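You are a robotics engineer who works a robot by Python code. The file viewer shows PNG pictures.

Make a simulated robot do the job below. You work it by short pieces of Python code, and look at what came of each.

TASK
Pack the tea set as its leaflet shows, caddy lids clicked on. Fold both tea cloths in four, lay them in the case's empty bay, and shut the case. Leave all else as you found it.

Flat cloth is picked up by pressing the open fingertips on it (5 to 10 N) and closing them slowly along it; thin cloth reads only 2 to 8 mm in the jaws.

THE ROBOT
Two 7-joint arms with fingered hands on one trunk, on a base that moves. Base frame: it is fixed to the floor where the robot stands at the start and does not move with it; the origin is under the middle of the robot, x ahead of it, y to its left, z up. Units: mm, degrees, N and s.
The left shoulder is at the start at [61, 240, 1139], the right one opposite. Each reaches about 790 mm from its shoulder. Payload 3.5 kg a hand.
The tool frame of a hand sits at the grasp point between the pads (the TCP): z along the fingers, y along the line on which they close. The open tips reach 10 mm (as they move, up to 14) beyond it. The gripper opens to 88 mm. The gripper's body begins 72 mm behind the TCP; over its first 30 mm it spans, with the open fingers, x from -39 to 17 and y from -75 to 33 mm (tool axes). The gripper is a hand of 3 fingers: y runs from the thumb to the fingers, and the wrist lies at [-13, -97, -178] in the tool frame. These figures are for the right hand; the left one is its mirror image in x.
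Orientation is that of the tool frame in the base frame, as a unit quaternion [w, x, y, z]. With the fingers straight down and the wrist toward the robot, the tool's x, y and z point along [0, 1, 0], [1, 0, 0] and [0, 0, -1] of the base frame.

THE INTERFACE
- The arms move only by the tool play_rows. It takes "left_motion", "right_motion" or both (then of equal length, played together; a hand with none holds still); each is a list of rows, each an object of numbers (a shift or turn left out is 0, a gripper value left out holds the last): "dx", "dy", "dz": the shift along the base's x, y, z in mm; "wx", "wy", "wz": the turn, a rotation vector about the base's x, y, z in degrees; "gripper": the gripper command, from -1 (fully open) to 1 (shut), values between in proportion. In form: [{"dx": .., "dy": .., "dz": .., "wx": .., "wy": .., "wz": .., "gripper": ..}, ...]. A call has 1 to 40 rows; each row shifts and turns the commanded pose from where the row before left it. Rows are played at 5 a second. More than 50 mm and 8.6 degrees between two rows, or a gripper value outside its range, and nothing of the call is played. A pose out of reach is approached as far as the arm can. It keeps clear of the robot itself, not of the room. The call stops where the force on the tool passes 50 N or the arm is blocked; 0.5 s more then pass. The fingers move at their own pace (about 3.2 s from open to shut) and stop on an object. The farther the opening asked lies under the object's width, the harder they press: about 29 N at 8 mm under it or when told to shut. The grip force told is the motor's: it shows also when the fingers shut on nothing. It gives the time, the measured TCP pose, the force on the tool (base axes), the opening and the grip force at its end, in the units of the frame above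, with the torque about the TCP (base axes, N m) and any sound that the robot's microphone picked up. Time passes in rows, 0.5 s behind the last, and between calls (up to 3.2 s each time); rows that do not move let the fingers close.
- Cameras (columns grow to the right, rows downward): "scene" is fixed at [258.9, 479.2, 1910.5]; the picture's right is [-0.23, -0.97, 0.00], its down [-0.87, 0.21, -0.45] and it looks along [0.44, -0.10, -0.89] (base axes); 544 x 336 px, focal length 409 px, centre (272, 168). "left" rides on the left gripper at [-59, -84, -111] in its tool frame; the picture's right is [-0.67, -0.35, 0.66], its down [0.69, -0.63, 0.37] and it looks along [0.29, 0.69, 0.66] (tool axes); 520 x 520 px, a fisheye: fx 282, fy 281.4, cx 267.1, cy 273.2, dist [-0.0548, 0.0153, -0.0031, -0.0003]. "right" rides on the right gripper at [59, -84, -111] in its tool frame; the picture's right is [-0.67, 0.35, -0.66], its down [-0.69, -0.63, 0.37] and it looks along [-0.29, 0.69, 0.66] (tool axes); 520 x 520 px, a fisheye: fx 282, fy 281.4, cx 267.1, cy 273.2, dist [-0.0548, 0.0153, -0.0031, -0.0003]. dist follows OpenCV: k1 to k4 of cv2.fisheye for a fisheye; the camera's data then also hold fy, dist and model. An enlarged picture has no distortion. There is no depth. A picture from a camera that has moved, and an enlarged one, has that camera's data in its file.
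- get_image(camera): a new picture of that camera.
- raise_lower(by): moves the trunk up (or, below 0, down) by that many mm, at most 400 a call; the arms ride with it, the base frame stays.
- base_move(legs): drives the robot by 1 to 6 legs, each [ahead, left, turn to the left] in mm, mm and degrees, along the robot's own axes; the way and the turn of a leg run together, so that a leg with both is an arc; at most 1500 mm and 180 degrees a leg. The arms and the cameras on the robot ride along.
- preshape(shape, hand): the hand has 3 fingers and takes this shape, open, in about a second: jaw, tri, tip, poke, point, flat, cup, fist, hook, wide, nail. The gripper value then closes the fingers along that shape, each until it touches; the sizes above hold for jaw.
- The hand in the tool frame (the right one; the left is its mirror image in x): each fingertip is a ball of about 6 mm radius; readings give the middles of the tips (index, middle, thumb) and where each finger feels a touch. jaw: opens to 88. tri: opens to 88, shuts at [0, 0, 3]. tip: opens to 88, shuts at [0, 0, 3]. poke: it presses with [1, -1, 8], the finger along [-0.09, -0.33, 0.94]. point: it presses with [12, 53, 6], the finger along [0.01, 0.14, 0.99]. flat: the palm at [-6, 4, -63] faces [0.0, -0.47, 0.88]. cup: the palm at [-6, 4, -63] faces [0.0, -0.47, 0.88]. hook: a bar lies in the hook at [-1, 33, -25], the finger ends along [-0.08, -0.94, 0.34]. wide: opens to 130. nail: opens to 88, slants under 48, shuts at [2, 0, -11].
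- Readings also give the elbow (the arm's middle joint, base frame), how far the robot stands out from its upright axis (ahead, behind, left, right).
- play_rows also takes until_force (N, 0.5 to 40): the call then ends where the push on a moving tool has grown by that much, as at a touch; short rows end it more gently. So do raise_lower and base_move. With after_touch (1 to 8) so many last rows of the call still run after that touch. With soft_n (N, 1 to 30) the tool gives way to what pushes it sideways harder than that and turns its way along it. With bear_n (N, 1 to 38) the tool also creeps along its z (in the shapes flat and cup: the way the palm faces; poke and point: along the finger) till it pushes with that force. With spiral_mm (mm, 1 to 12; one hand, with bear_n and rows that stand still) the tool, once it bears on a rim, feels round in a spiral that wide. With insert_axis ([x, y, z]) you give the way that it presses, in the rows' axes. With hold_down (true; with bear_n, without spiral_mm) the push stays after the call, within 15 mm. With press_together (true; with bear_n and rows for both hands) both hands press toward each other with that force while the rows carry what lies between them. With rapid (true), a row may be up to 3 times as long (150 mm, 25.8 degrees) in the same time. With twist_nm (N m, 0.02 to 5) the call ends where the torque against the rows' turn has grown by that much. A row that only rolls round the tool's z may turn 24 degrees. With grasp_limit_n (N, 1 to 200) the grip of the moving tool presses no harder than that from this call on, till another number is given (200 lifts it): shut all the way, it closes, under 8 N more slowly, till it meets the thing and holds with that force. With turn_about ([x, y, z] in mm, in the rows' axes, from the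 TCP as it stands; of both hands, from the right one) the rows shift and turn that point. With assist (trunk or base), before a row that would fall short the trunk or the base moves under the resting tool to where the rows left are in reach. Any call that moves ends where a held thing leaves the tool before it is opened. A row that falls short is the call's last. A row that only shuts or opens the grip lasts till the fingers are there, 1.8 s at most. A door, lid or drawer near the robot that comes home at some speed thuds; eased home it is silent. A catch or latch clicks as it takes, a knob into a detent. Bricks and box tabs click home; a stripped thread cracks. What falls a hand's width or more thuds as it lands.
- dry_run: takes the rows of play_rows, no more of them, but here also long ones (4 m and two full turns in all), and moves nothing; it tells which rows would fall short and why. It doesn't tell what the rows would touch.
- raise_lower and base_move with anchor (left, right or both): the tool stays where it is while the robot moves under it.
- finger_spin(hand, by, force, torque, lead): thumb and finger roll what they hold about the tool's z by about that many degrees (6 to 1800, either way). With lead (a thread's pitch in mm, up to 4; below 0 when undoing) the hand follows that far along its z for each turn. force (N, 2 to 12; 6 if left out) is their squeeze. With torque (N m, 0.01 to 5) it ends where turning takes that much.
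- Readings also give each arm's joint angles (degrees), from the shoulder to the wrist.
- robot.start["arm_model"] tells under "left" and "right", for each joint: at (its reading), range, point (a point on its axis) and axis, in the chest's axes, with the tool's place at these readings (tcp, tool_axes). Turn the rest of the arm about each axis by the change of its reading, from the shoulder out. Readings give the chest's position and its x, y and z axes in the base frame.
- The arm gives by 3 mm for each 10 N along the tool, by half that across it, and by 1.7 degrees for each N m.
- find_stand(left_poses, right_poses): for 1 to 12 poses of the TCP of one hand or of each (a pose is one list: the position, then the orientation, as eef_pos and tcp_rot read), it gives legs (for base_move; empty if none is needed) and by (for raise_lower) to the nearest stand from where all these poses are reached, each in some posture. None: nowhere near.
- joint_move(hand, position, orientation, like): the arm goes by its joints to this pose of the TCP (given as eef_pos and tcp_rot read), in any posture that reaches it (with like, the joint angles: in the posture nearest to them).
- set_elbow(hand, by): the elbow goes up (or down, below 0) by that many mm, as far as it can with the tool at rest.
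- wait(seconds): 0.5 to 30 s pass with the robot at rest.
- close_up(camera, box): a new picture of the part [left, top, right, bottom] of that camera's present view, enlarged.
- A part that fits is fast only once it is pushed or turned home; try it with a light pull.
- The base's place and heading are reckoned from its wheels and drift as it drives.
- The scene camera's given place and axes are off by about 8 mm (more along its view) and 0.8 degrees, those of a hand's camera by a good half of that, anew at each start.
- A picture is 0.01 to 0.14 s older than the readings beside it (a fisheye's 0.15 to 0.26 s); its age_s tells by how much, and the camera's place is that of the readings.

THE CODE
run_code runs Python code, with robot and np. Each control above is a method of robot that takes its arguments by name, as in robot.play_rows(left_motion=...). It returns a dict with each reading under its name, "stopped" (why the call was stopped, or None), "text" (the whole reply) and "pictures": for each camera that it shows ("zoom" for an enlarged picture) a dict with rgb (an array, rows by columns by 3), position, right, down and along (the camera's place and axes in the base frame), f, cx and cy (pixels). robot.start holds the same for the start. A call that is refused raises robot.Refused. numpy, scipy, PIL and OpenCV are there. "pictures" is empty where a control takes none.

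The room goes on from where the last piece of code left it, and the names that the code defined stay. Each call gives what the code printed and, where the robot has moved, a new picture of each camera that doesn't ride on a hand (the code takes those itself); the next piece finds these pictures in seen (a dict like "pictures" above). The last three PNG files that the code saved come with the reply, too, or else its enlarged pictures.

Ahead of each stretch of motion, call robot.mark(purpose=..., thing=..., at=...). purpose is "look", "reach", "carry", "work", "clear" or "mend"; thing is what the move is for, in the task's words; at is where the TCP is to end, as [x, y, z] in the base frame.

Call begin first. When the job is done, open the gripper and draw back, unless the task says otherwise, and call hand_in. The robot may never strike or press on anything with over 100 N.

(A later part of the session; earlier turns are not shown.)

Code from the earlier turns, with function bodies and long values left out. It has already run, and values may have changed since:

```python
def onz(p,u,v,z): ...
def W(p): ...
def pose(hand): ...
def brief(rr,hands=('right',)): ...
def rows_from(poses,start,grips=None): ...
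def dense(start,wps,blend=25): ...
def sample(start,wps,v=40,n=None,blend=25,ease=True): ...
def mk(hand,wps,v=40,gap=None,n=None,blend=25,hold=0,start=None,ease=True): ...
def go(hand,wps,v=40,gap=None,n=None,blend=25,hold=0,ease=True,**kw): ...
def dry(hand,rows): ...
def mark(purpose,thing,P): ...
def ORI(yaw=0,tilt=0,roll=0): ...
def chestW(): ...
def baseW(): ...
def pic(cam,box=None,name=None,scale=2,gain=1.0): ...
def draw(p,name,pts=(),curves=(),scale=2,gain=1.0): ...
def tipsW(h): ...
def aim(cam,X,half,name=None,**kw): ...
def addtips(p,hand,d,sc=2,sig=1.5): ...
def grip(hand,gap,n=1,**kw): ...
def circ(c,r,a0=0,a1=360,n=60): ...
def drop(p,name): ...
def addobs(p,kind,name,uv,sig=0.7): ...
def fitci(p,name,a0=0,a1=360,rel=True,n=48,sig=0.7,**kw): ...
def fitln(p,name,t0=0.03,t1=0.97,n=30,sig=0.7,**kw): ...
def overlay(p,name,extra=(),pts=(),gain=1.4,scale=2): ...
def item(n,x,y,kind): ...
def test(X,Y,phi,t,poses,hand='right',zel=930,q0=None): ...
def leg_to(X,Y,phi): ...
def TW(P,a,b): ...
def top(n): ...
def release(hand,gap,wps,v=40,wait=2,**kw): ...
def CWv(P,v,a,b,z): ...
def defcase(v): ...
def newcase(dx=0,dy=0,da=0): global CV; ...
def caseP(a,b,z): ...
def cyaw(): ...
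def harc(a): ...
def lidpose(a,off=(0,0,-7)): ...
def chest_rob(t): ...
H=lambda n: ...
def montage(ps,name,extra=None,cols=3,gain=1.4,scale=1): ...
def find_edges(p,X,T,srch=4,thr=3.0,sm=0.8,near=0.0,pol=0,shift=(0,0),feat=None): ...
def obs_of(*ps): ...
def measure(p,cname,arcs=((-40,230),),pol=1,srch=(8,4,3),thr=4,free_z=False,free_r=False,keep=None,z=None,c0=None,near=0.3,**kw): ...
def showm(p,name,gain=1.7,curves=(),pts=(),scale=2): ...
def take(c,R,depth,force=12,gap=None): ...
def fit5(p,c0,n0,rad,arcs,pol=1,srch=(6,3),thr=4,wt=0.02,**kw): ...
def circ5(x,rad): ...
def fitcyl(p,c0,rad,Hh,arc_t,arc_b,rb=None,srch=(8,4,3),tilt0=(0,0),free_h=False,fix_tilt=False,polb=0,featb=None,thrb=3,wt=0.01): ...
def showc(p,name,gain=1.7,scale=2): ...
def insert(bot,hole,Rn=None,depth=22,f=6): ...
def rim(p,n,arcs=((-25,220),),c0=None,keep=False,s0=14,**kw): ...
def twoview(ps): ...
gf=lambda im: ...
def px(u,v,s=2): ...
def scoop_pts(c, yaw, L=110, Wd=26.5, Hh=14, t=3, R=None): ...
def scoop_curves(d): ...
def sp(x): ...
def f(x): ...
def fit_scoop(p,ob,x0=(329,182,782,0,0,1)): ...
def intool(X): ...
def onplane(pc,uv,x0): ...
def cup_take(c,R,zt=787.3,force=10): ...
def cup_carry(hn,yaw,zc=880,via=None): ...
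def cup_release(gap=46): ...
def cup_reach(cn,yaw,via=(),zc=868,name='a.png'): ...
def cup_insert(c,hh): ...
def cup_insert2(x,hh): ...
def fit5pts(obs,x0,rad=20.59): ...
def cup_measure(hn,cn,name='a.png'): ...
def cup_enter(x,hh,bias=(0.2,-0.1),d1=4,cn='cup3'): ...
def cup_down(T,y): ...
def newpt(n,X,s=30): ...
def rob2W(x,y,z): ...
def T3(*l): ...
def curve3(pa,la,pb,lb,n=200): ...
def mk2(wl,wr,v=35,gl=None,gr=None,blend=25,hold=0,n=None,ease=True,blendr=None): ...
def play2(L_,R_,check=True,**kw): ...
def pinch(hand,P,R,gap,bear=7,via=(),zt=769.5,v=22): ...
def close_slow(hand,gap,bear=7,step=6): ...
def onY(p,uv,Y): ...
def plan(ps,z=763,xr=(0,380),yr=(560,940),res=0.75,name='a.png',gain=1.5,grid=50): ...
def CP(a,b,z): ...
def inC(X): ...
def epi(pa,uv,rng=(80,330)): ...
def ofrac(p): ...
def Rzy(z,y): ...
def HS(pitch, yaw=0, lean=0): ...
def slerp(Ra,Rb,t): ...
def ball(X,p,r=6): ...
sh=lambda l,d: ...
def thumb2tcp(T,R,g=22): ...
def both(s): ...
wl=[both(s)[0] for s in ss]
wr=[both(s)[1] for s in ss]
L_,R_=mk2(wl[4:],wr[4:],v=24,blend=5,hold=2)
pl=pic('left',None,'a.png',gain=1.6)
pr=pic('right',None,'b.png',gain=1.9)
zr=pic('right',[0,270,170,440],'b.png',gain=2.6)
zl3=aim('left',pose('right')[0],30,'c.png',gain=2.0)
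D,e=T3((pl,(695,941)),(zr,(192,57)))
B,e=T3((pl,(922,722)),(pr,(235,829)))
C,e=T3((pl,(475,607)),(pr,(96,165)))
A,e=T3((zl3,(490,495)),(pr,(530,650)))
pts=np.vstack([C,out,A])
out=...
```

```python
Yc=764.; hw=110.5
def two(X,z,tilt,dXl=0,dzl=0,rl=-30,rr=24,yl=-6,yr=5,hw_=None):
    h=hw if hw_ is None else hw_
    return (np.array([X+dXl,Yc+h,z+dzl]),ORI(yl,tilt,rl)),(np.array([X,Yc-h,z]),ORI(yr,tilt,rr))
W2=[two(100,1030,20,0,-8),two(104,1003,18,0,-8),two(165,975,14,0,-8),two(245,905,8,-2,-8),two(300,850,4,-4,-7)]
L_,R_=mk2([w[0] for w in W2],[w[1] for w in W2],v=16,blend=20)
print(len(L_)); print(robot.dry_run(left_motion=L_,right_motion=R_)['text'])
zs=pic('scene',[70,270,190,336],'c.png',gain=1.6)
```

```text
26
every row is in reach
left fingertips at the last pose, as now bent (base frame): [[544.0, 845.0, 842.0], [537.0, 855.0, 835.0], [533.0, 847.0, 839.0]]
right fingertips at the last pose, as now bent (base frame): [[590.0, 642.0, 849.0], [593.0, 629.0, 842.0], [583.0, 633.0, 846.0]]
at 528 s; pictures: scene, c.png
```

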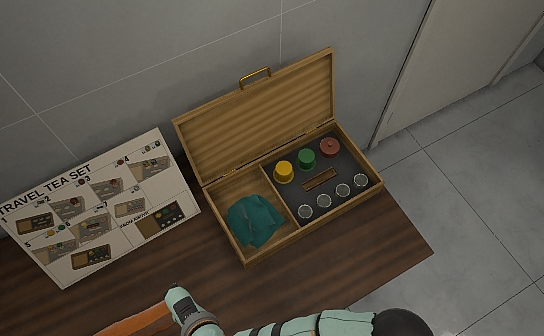

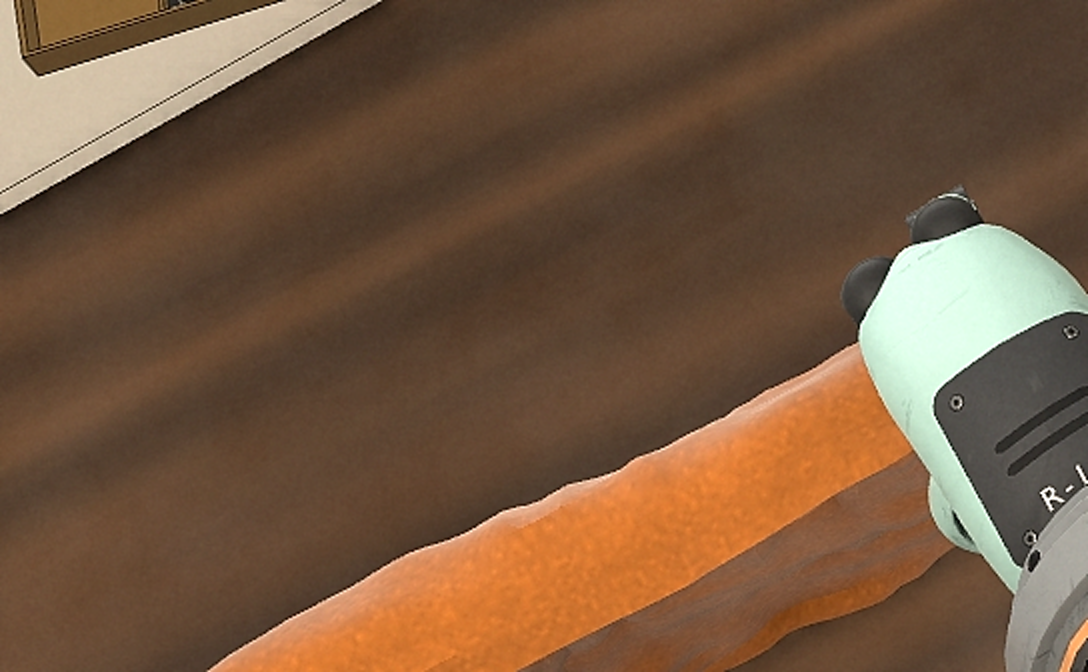

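```python
L_,R_=mk2([W2[0][0]],[W2[0][1]],v=18,hold=2)
mark('work','orange tea cloth',W2[0][1][0])
r=play2(L_,R_)
pl=pic('left',None,'a.png',gain=1.7); pr=pic('right',None,'b.png',gain=2.0)
zr=pic('right',[20,330,150,460],'c.png',gain=2.6)
```

```text
t=530.9 stop=None
 left: W[  99.6  874.  1021.8] rot[-30.  -20.   -6.2] F[ 1.2 -1.1  0.5] gap 0.0 grip 7.6 elbow [-132. 1245. 1044.] q[53, 70, -27, 138, 67, -70, 99]
 right: W[  99.8  653.  1029.4] rot[ 24.1 -20.    5.1] F[ 0.5  1.5 -0.6] gap 0.0 grip 6.5 elbow [-138.  309. 1257.] q[129, 80, -113, 139, 44, -50, 135]
  > left_mean force: [1.42, -0.71, 0.61]
  > right_mean force: [-0.18, 1.59, -0.68]
  > left joints allow a turn about the tool's z of: [30.0, -50.0]
  > right joints allow a turn about the tool's z of: [40.0, -360.0]
at 532 s; pictures: scene, a.png, b.png, c.png
```

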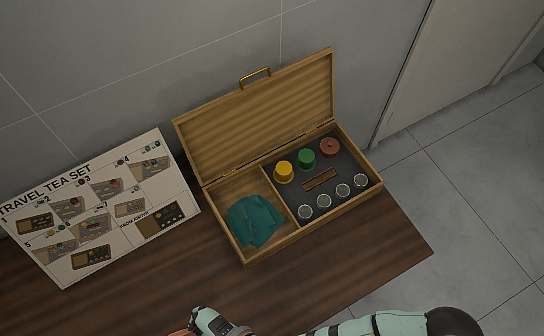

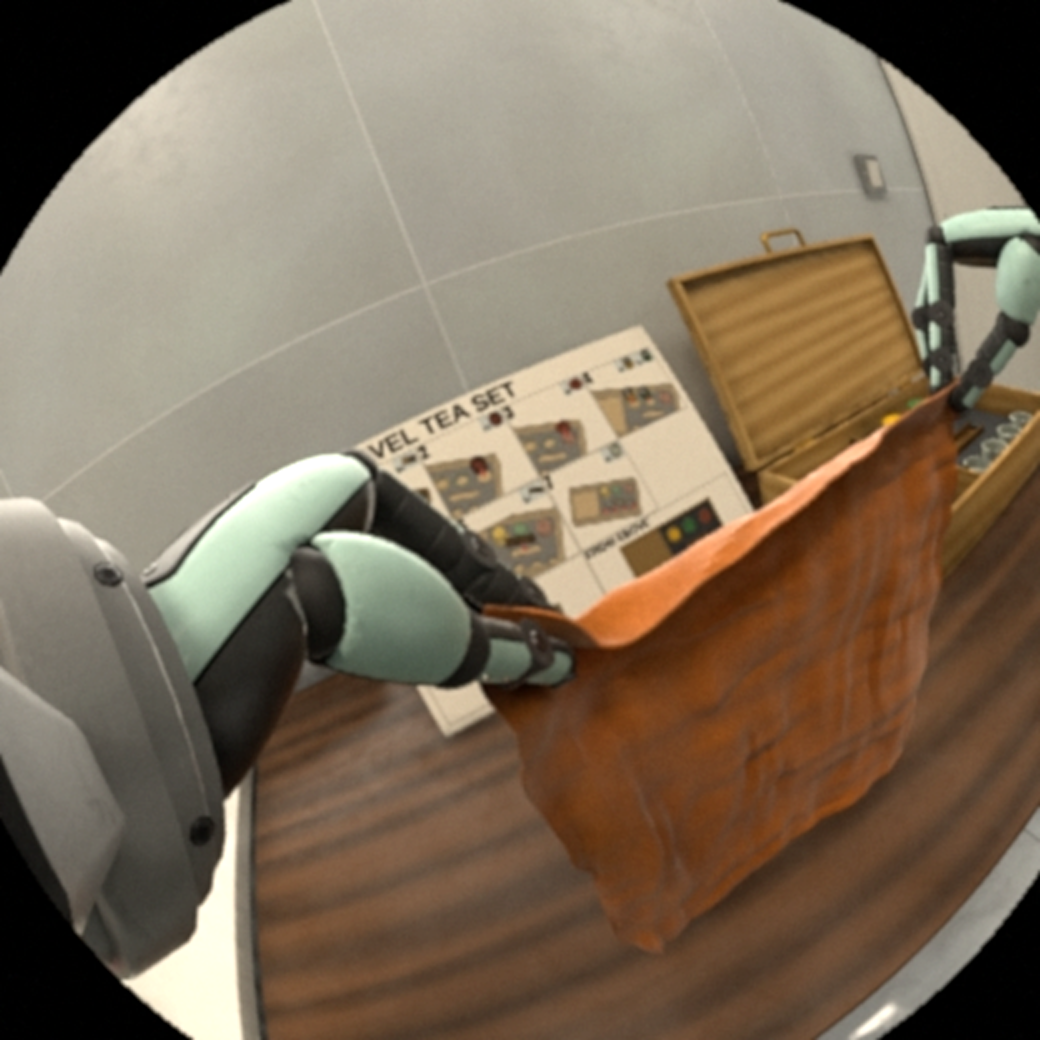

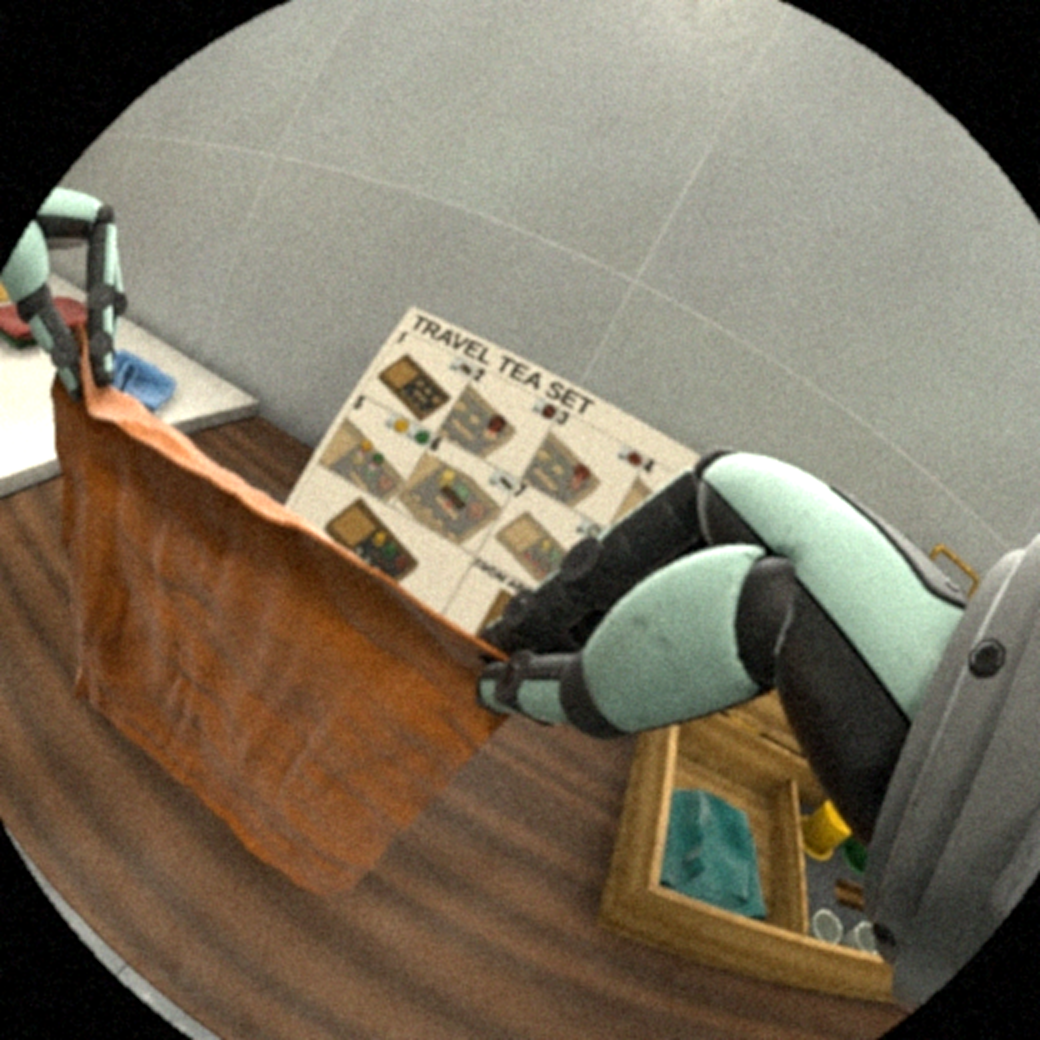

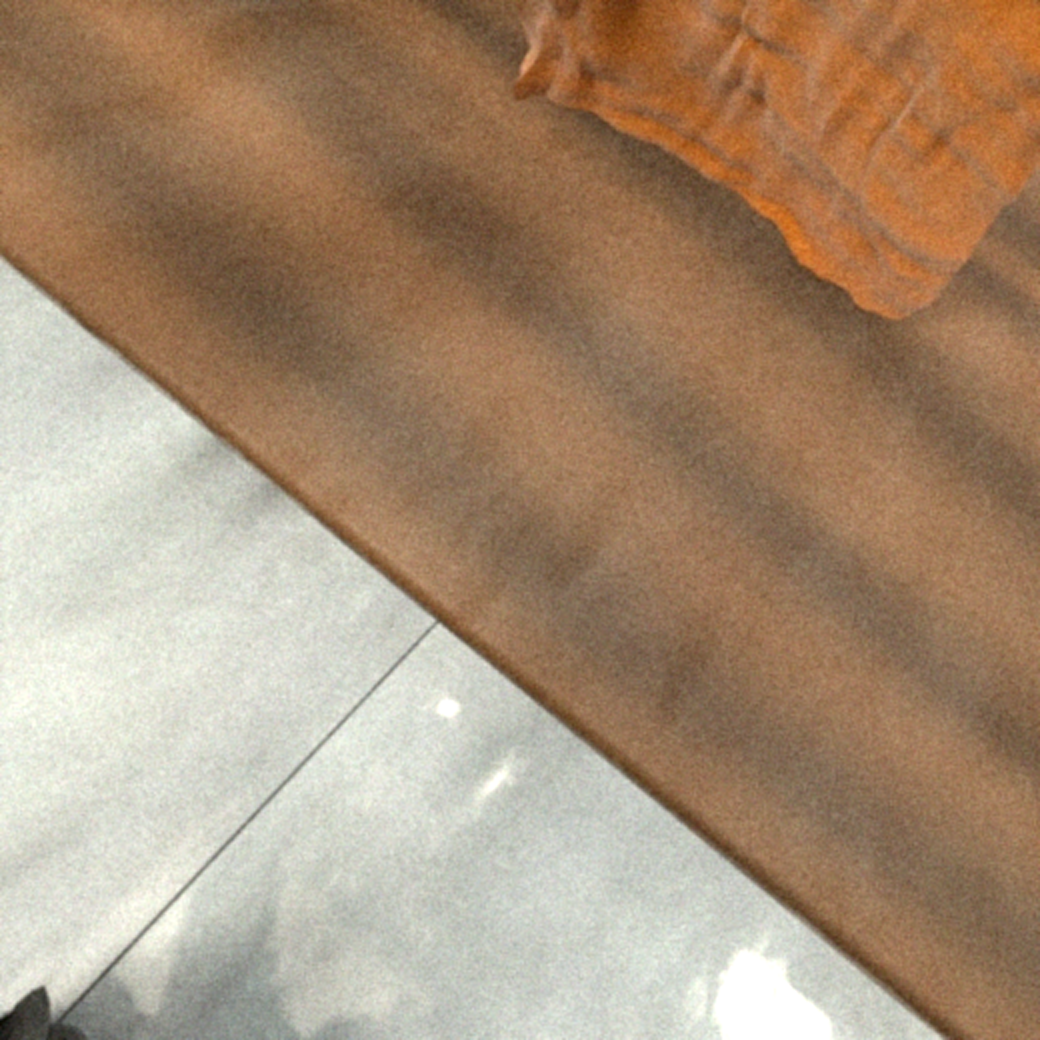

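```python
W3=[two(98,1001,18,0,-8),two(140,989,16,0,-8),two(195,960,12,0,-8),two(262,900,8,-2,-8),two(312,850,4,-4,-7)]
L_,R_=mk2([w[0] for w in W3],[w[1] for w in W3],v=15,blend=12,hold=1)
mark('work','orange tea cloth',W3[-1][1][0])
r=play2(L_,R_)
pl=pic('left',None,'a.png',gain=1.7); pr=pic('right',None,'b.png',gain=2.0)
plan([pl,pr],z=761,xr=(60,350),yr=(610,920),res=0.6,name='c.png',gain=1.7)
```

```text
t=537.5 stop=None
 left: W[308.1 874.7 842.9] rot[-30.1  -4.1  -5.9] F[ 1.   0.3 -0.1] gap 0.0 grip 6.8 elbow [ -45. 1123.  983.] q[65, 41, -44, 70, 80, -51, 49]
 right: W[312.6 652.6 850.1] rot[24.  -4.1  4.8] F[ 0.4  0.5 -0.7] gap 0.0 grip 6.6 elbow [  -3.  482. 1183.] q[115, 35, -140, 69, 53, 6, 116]
  > left joints allow a turn about the tool's z of: [50.0, -90.0]
  > right joints allow a turn about the tool's z of: [0.0, -60.0]
at 538 s; pictures: scene, a.png, b.png, c.png
```

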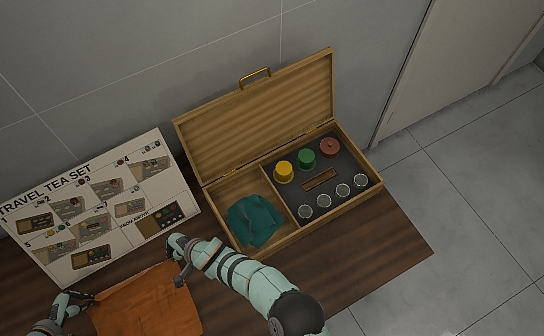

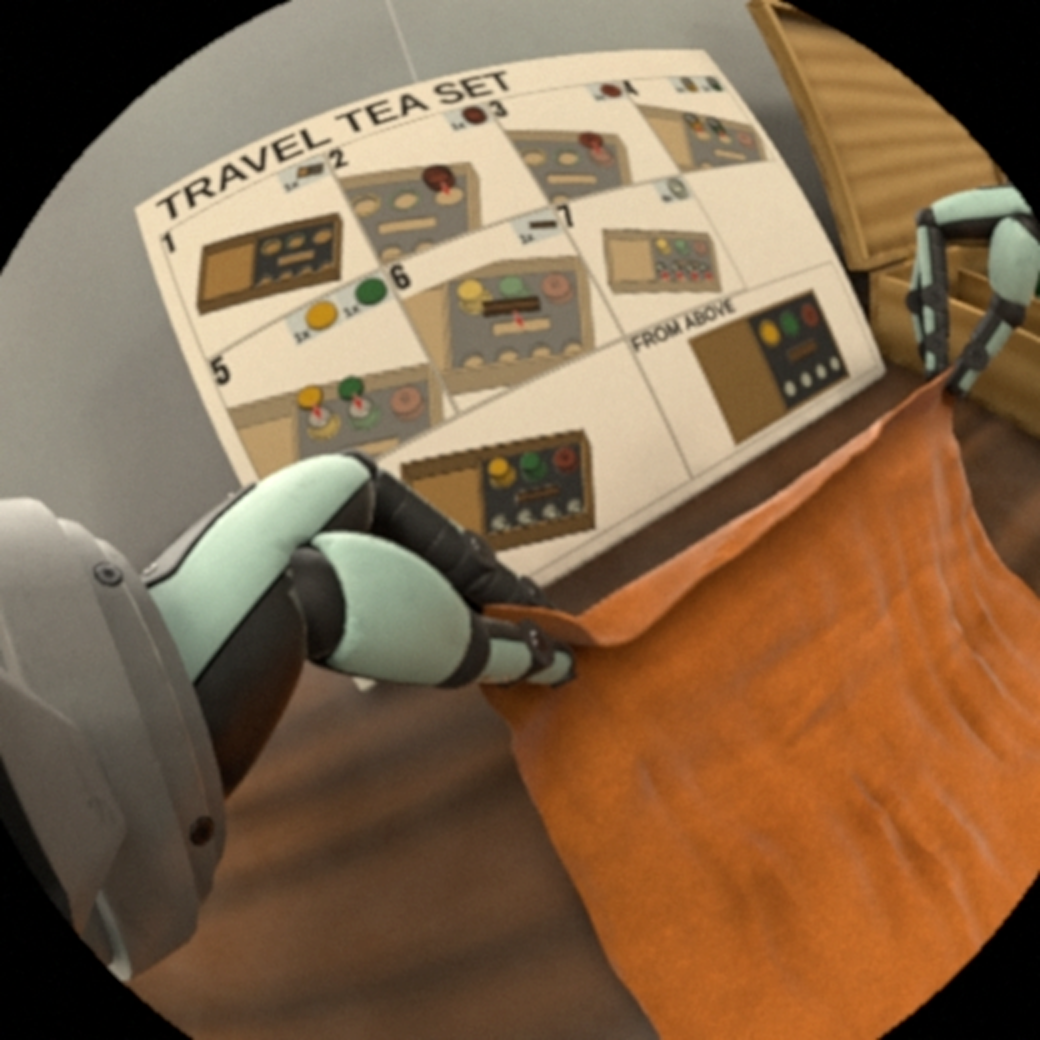

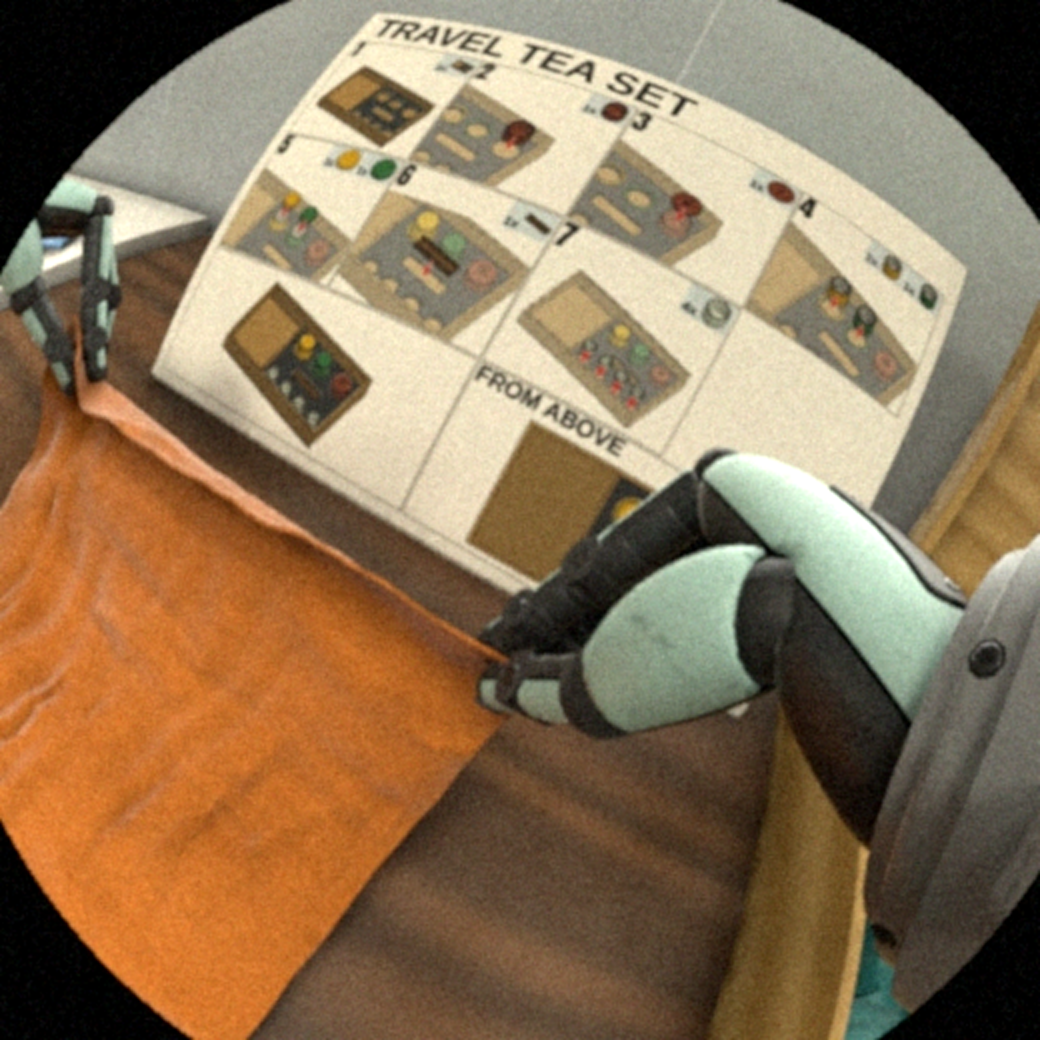

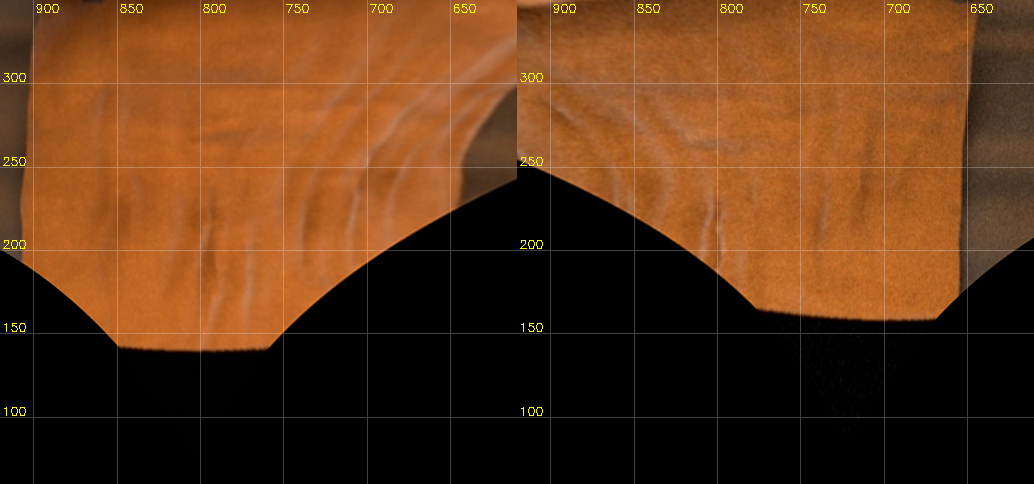

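```python
W4=[two(275,866,6,0,-7),two(228,870,10,2,-7),two(178,852,16,5,-5)]
L_,R_=mk2([w[0] for w in W4],[w[1] for w in W4],v=16,blend=20,hold=1)
mark('work','orange tea cloth',W4[-1][1][0])
r=play2(L_,R_)
pl=pic('left',None,'a.png',gain=1.7); pr=pic('right',None,'b.png',gain=2.0)
plan([pl,pr],z=761,xr=(60,350),yr=(610,920),res=0.6,name='c.png',gain=1.7)
```

```text
t=540.9 stop=None
 left: W[182.8 874.2 847.3] rot[-29.8 -16.2  -5.8] F[ 1.1 -0.9  0.5] gap 0.0 grip 7.1 elbow [-138. 1197.  934.] q[41, 51, -36, 112, 47, -50, 75]
 right: W[178.3 654.2 852.3] rot[ 24.  -15.7   5.1] F[ 0.5  1.2 -1.8] gap 0.0 grip 7.4 elbow [ -62.  332. 1119.] q[91, 64, -99, 115, 21, -44, 134]
  > left joints allow a turn about the tool's z of: [20.0, -80.0]
  > right joints allow a turn about the tool's z of: [60.0, -320.0]
at 541 s; pictures: scene, a.png, b.png, c.png
```

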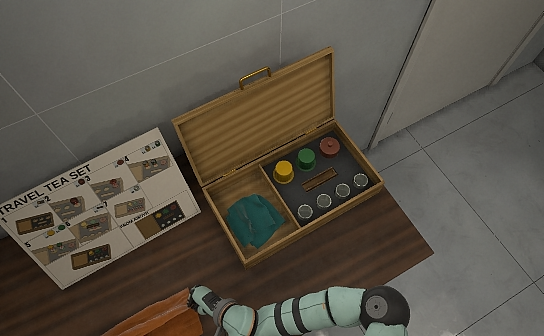

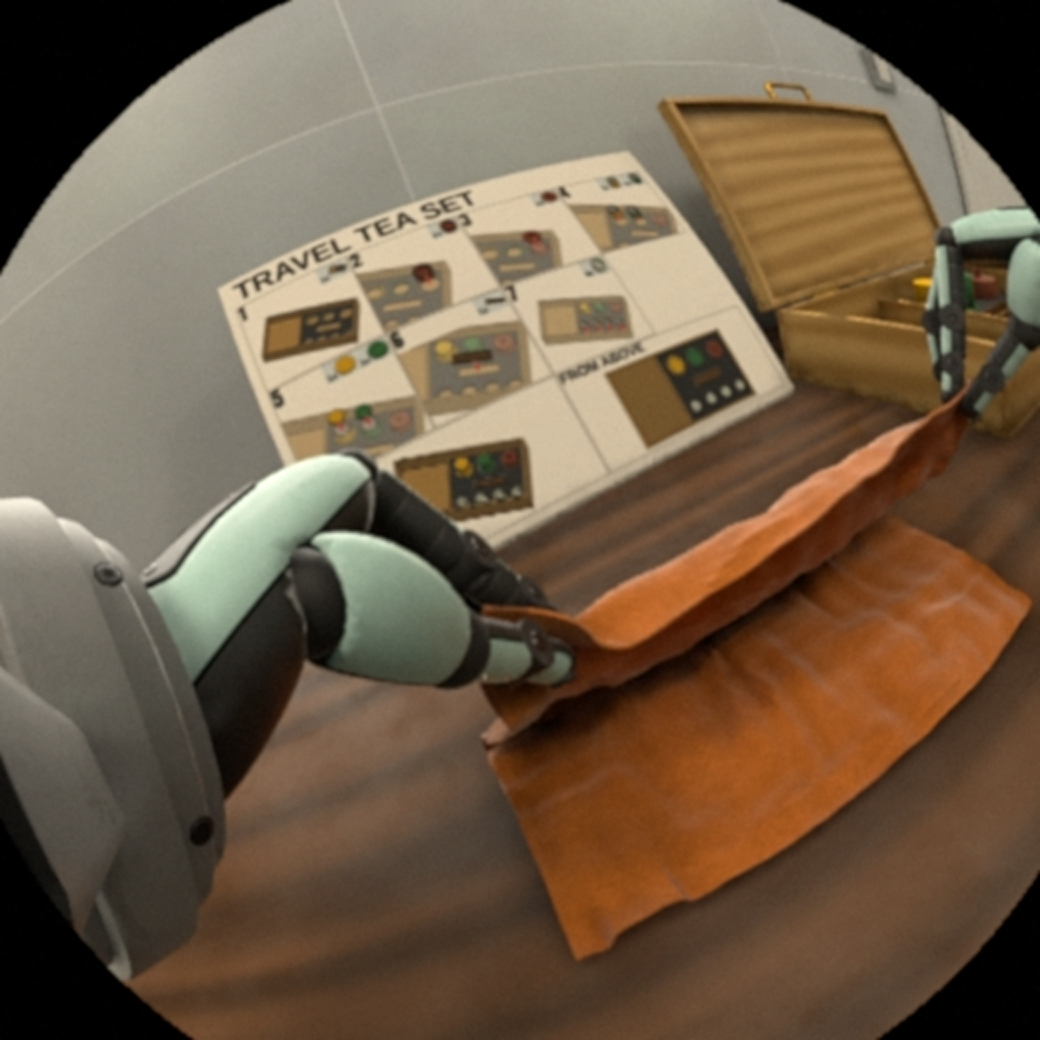

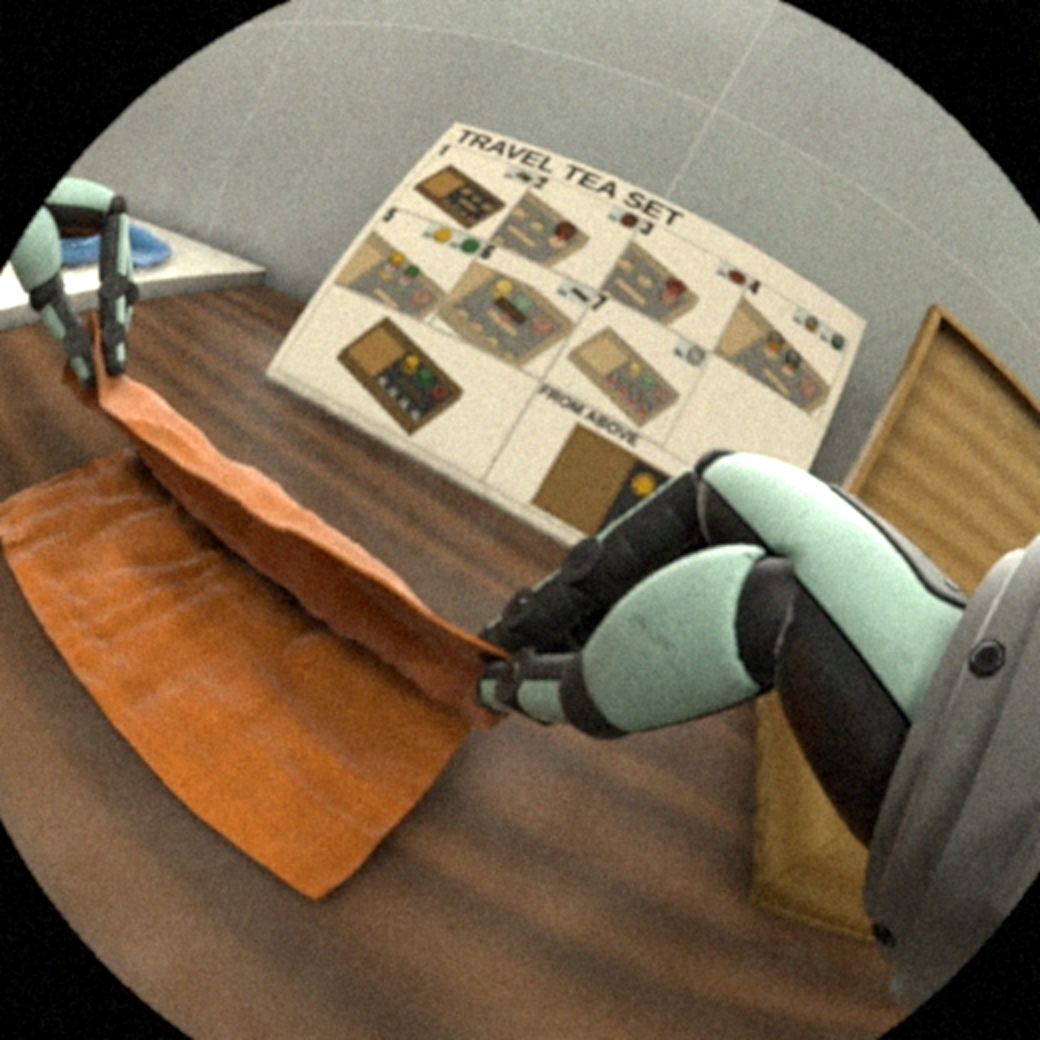

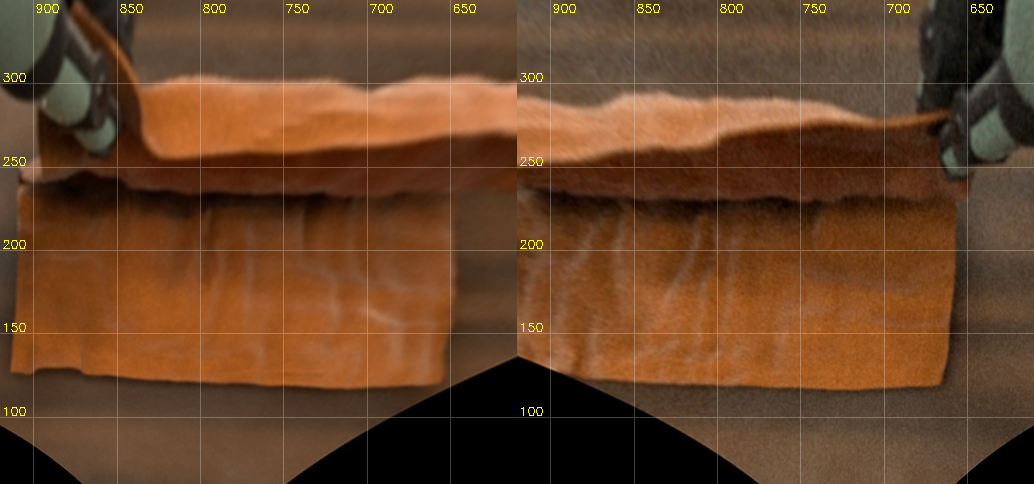

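```python
zD=aim('left',np.array([126,912,762]),30); zB=aim('right',np.array([119,664,762]),30)
print('B',T3((pl,(1031,603)),(pr,(318,899))), onz(W(pr),*px(318,899),762))
print('D',onz(W(pl),*px(579,960),762), onz(W(pl),*px(579,960),765))
zCl=aim('right',pose('left')[0],28,'a.png',gain=2.2); zAr=aim('left',pose('right')[0],28,'b.png',gain=2.0)
zs=pic('scene',[85,270,215,336],'c.png',gain=1.6)
```

```text
B (array([118.3, 665.3, 767.3]), [0.1, 0.1]) [119.93307905 665.73628002 762.        ]
D [126.15385032 912.96467636 762.        ] [125.09263549 912.59866841 765.        ]
at 541 s; pictures: a.png, b.png, c.png
```

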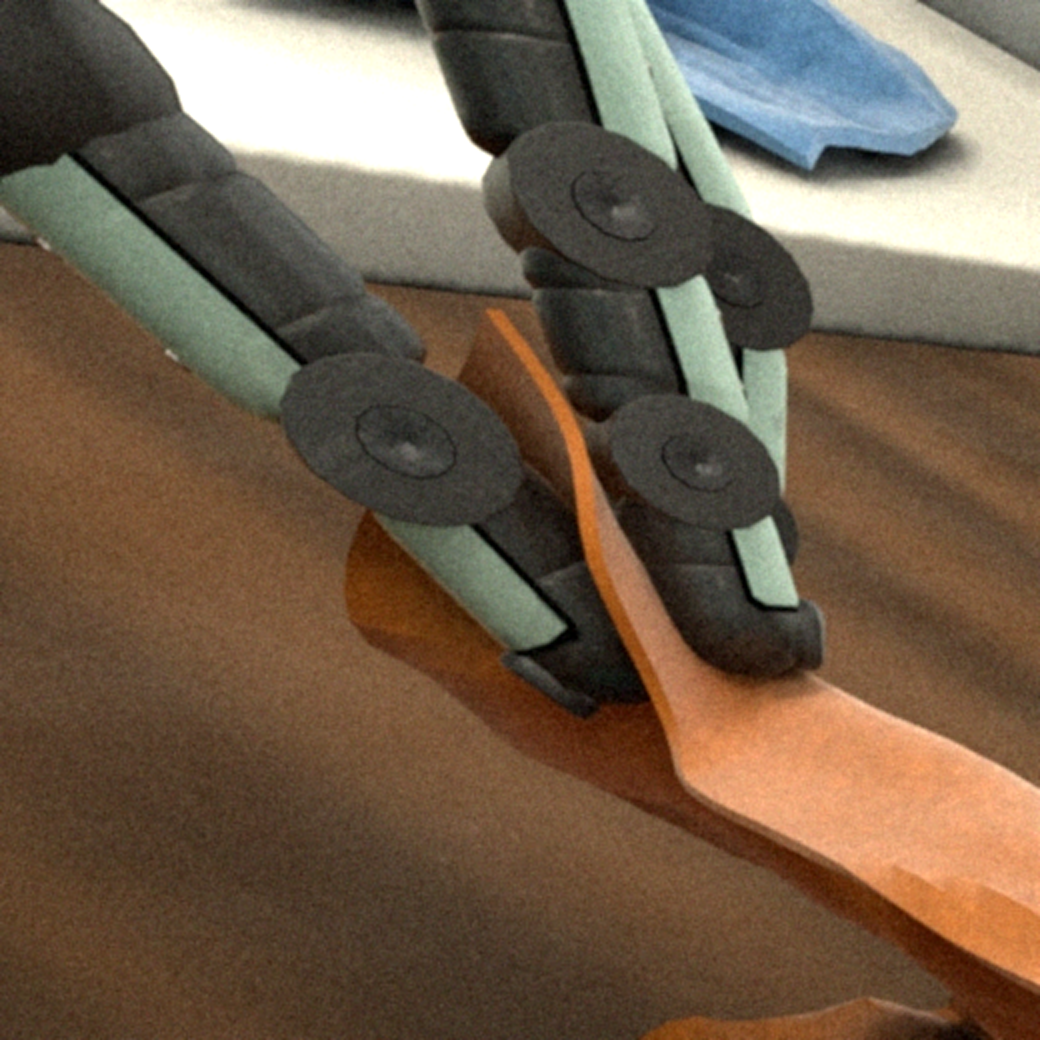

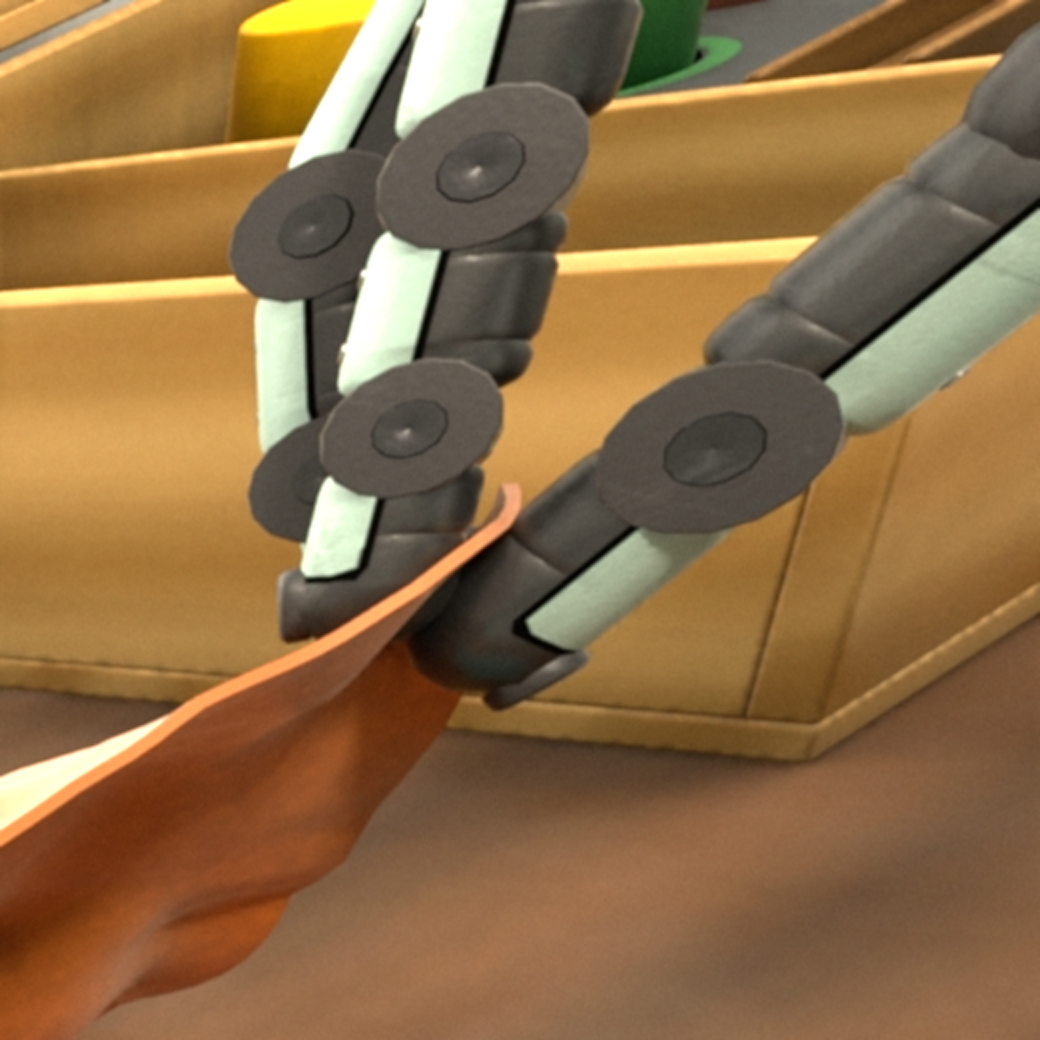

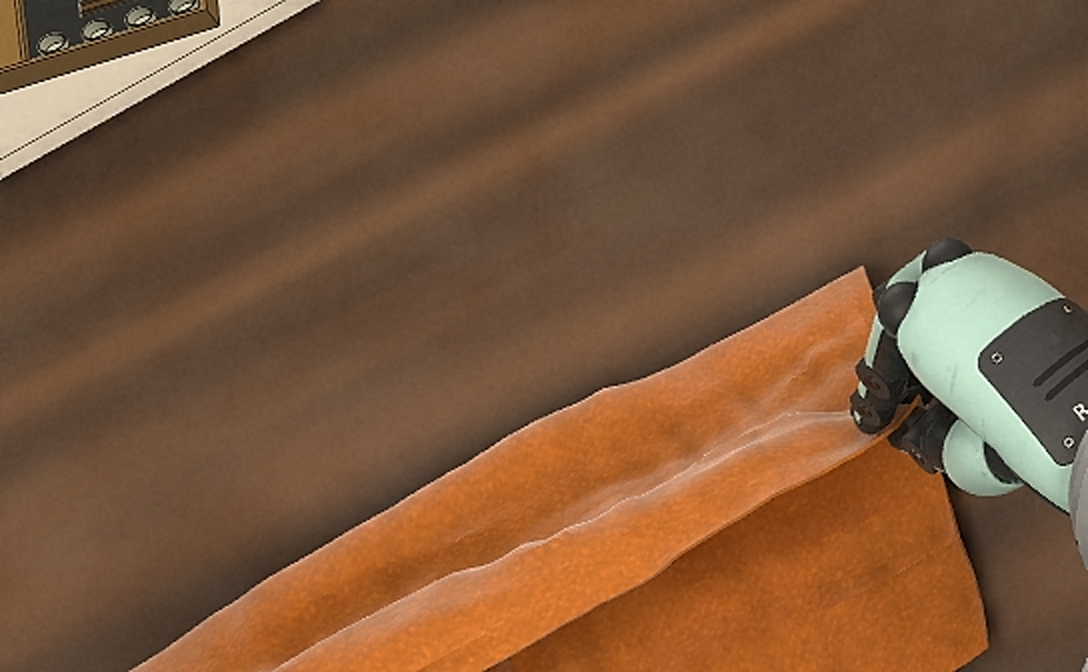

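```python
wl=[(np.array([163,889,816.]),ORI(-5,28,-30)),(np.array([147,895,786.]),ORI(-4,38,-30))]
wr=[(np.array([151,668,818.]),ORI(3,28,24)),(np.array([132,673,786.]),ORI(1,38,24))]
L_,R_=mk2(wl,wr,v=12,blend=20,hold=1)
mark('work','orange tea cloth',wr[-1][0])
r=play2(L_,R_)
pl=pic('left',None,'a.png',gain=1.7); pr=pic('right',None,'b.png',gain=2.0)
zs=pic('scene',[85,270,215,336],'c.png',gain=1.6)
```

```text
t=543.9 stop=None
 left: W[146.6 895.  786.3] rot[-29.9 -37.9  -4.4] F[ 0.4 -2.1  2.4] gap 0.0 grip 7.2 elbow [-252. 1170.  848.] q[15, 38, -26, 111, 7, -20, 63]
 right: W[131.8 672.8 786.2] rot[ 24.  -38.    1.1] F[ 0.3  2.  -1.1] gap 0.0 grip 7.2 elbow [-90. 334. 983.] q[62, 54, -90, 116, -16, -73, 150]
  > left joints allow a turn about the tool's z of: [260.0, -70.0]
  > right joints allow a turn about the tool's z of: [110.0, -170.0]
at 544 s; pictures: scene, a.png, b.png, c.png
```

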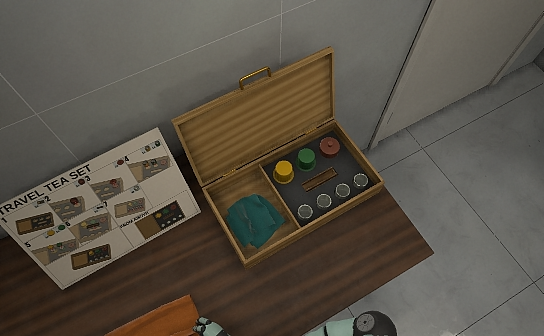

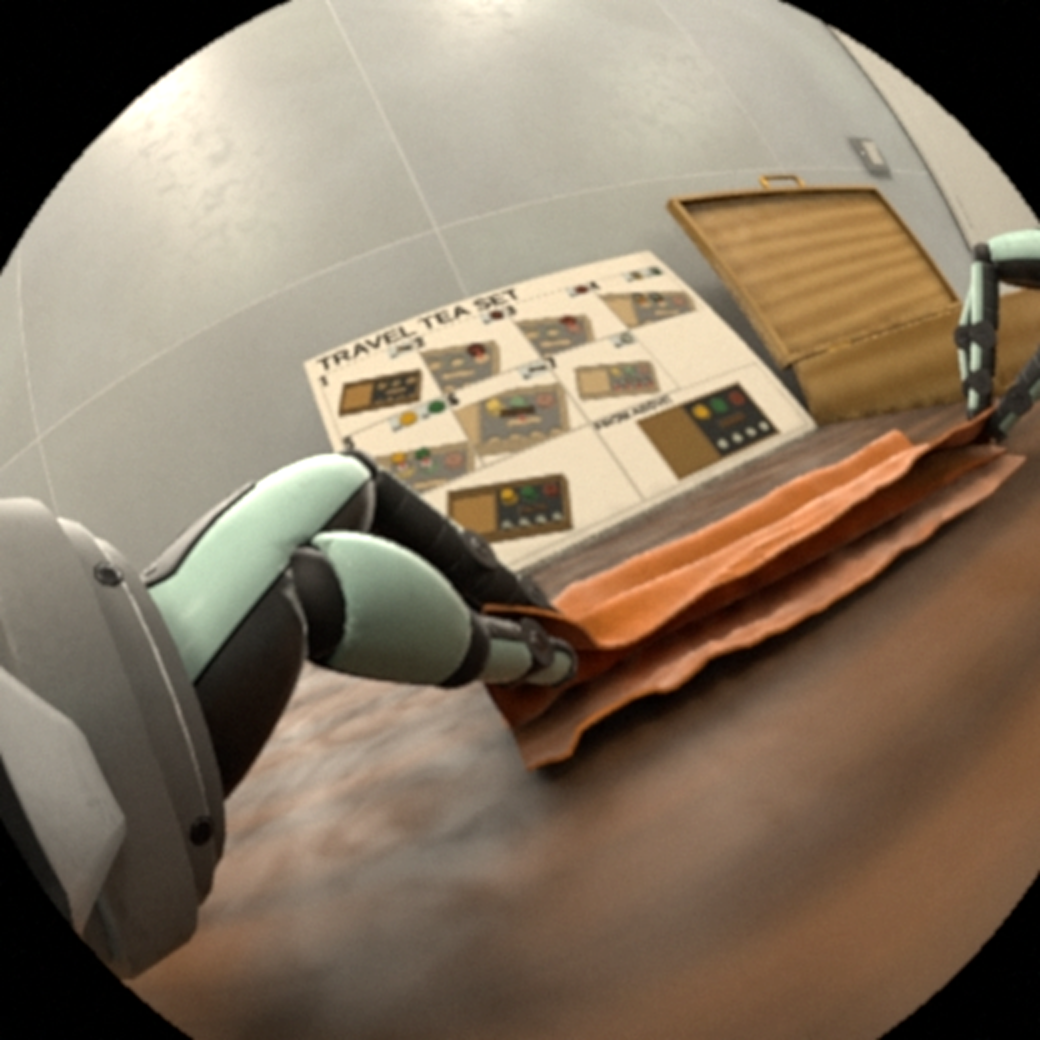

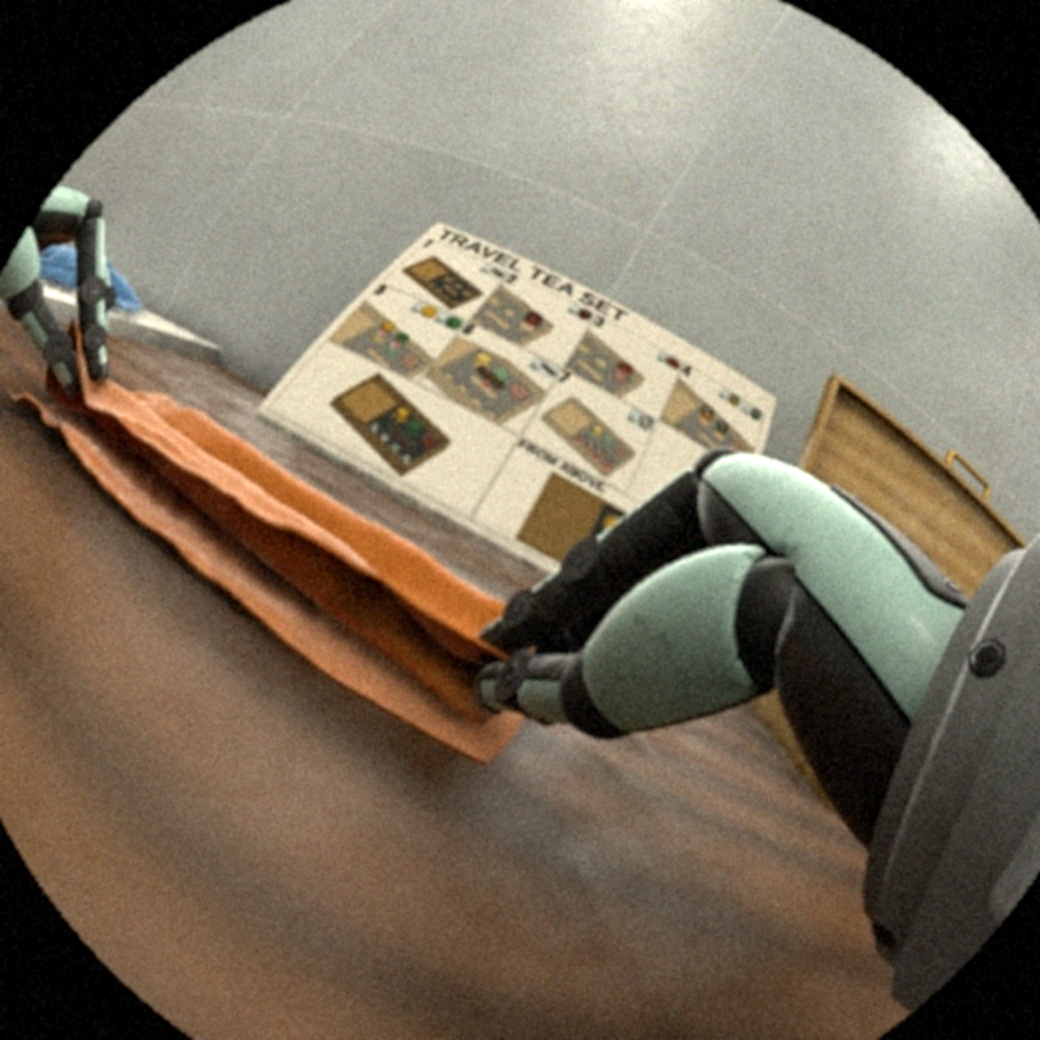

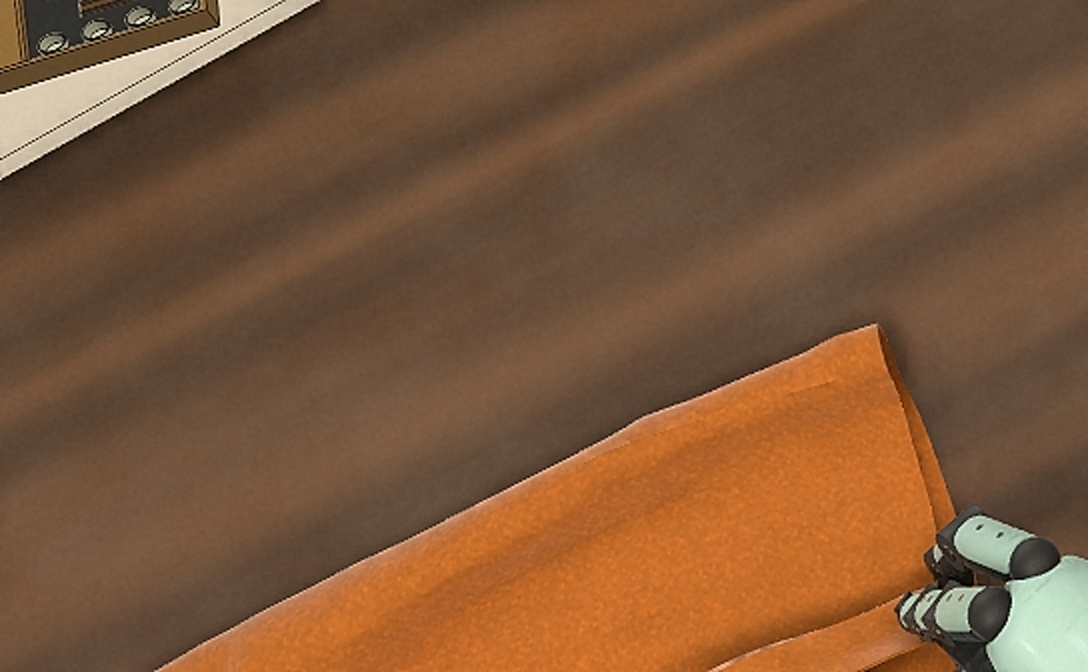

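```python
print('B',T3((pl,(1026,458)),(pr,(487,763))))
print('D',T3((pl,(533,770)),(pr,(10,396))))
print('fold R',T3((zs,(878,324)),(pl,(900,431))), onz(W(zs),*px(878,324),772))
print('fold pts',[onz(W(zs),*px(*uv),772).round() for uv in [(640,420),(400,540),(160,670)]])
print('fold L',onz(W(pr),*px(160,394),778))
zCl=aim('right',pose('left')[0]+[10,0,-10],40,'a.png',gain=2.2); zAr=aim('left',pose('right')[0]+[20,0,-10],45,'b.png',gain=2.0)
```

```text
B (array([119.2, 666.3, 761.5]), [0.7, 0.7])
D (array([119.4, 912.2, 765.3]), [1.6, 1.6])
fold R (array([213.8, 657.5, 779.9]), [4.2, 4.2]) [219.00312208 660.71573395 772.        ]
fold pts [array([229., 738., 772.]), array([232., 816., 772.]), array([233., 893., 772.])]
fold L [213.91214041 901.59994341 778.        ]
at 544 s; pictures: a.png, b.png
```

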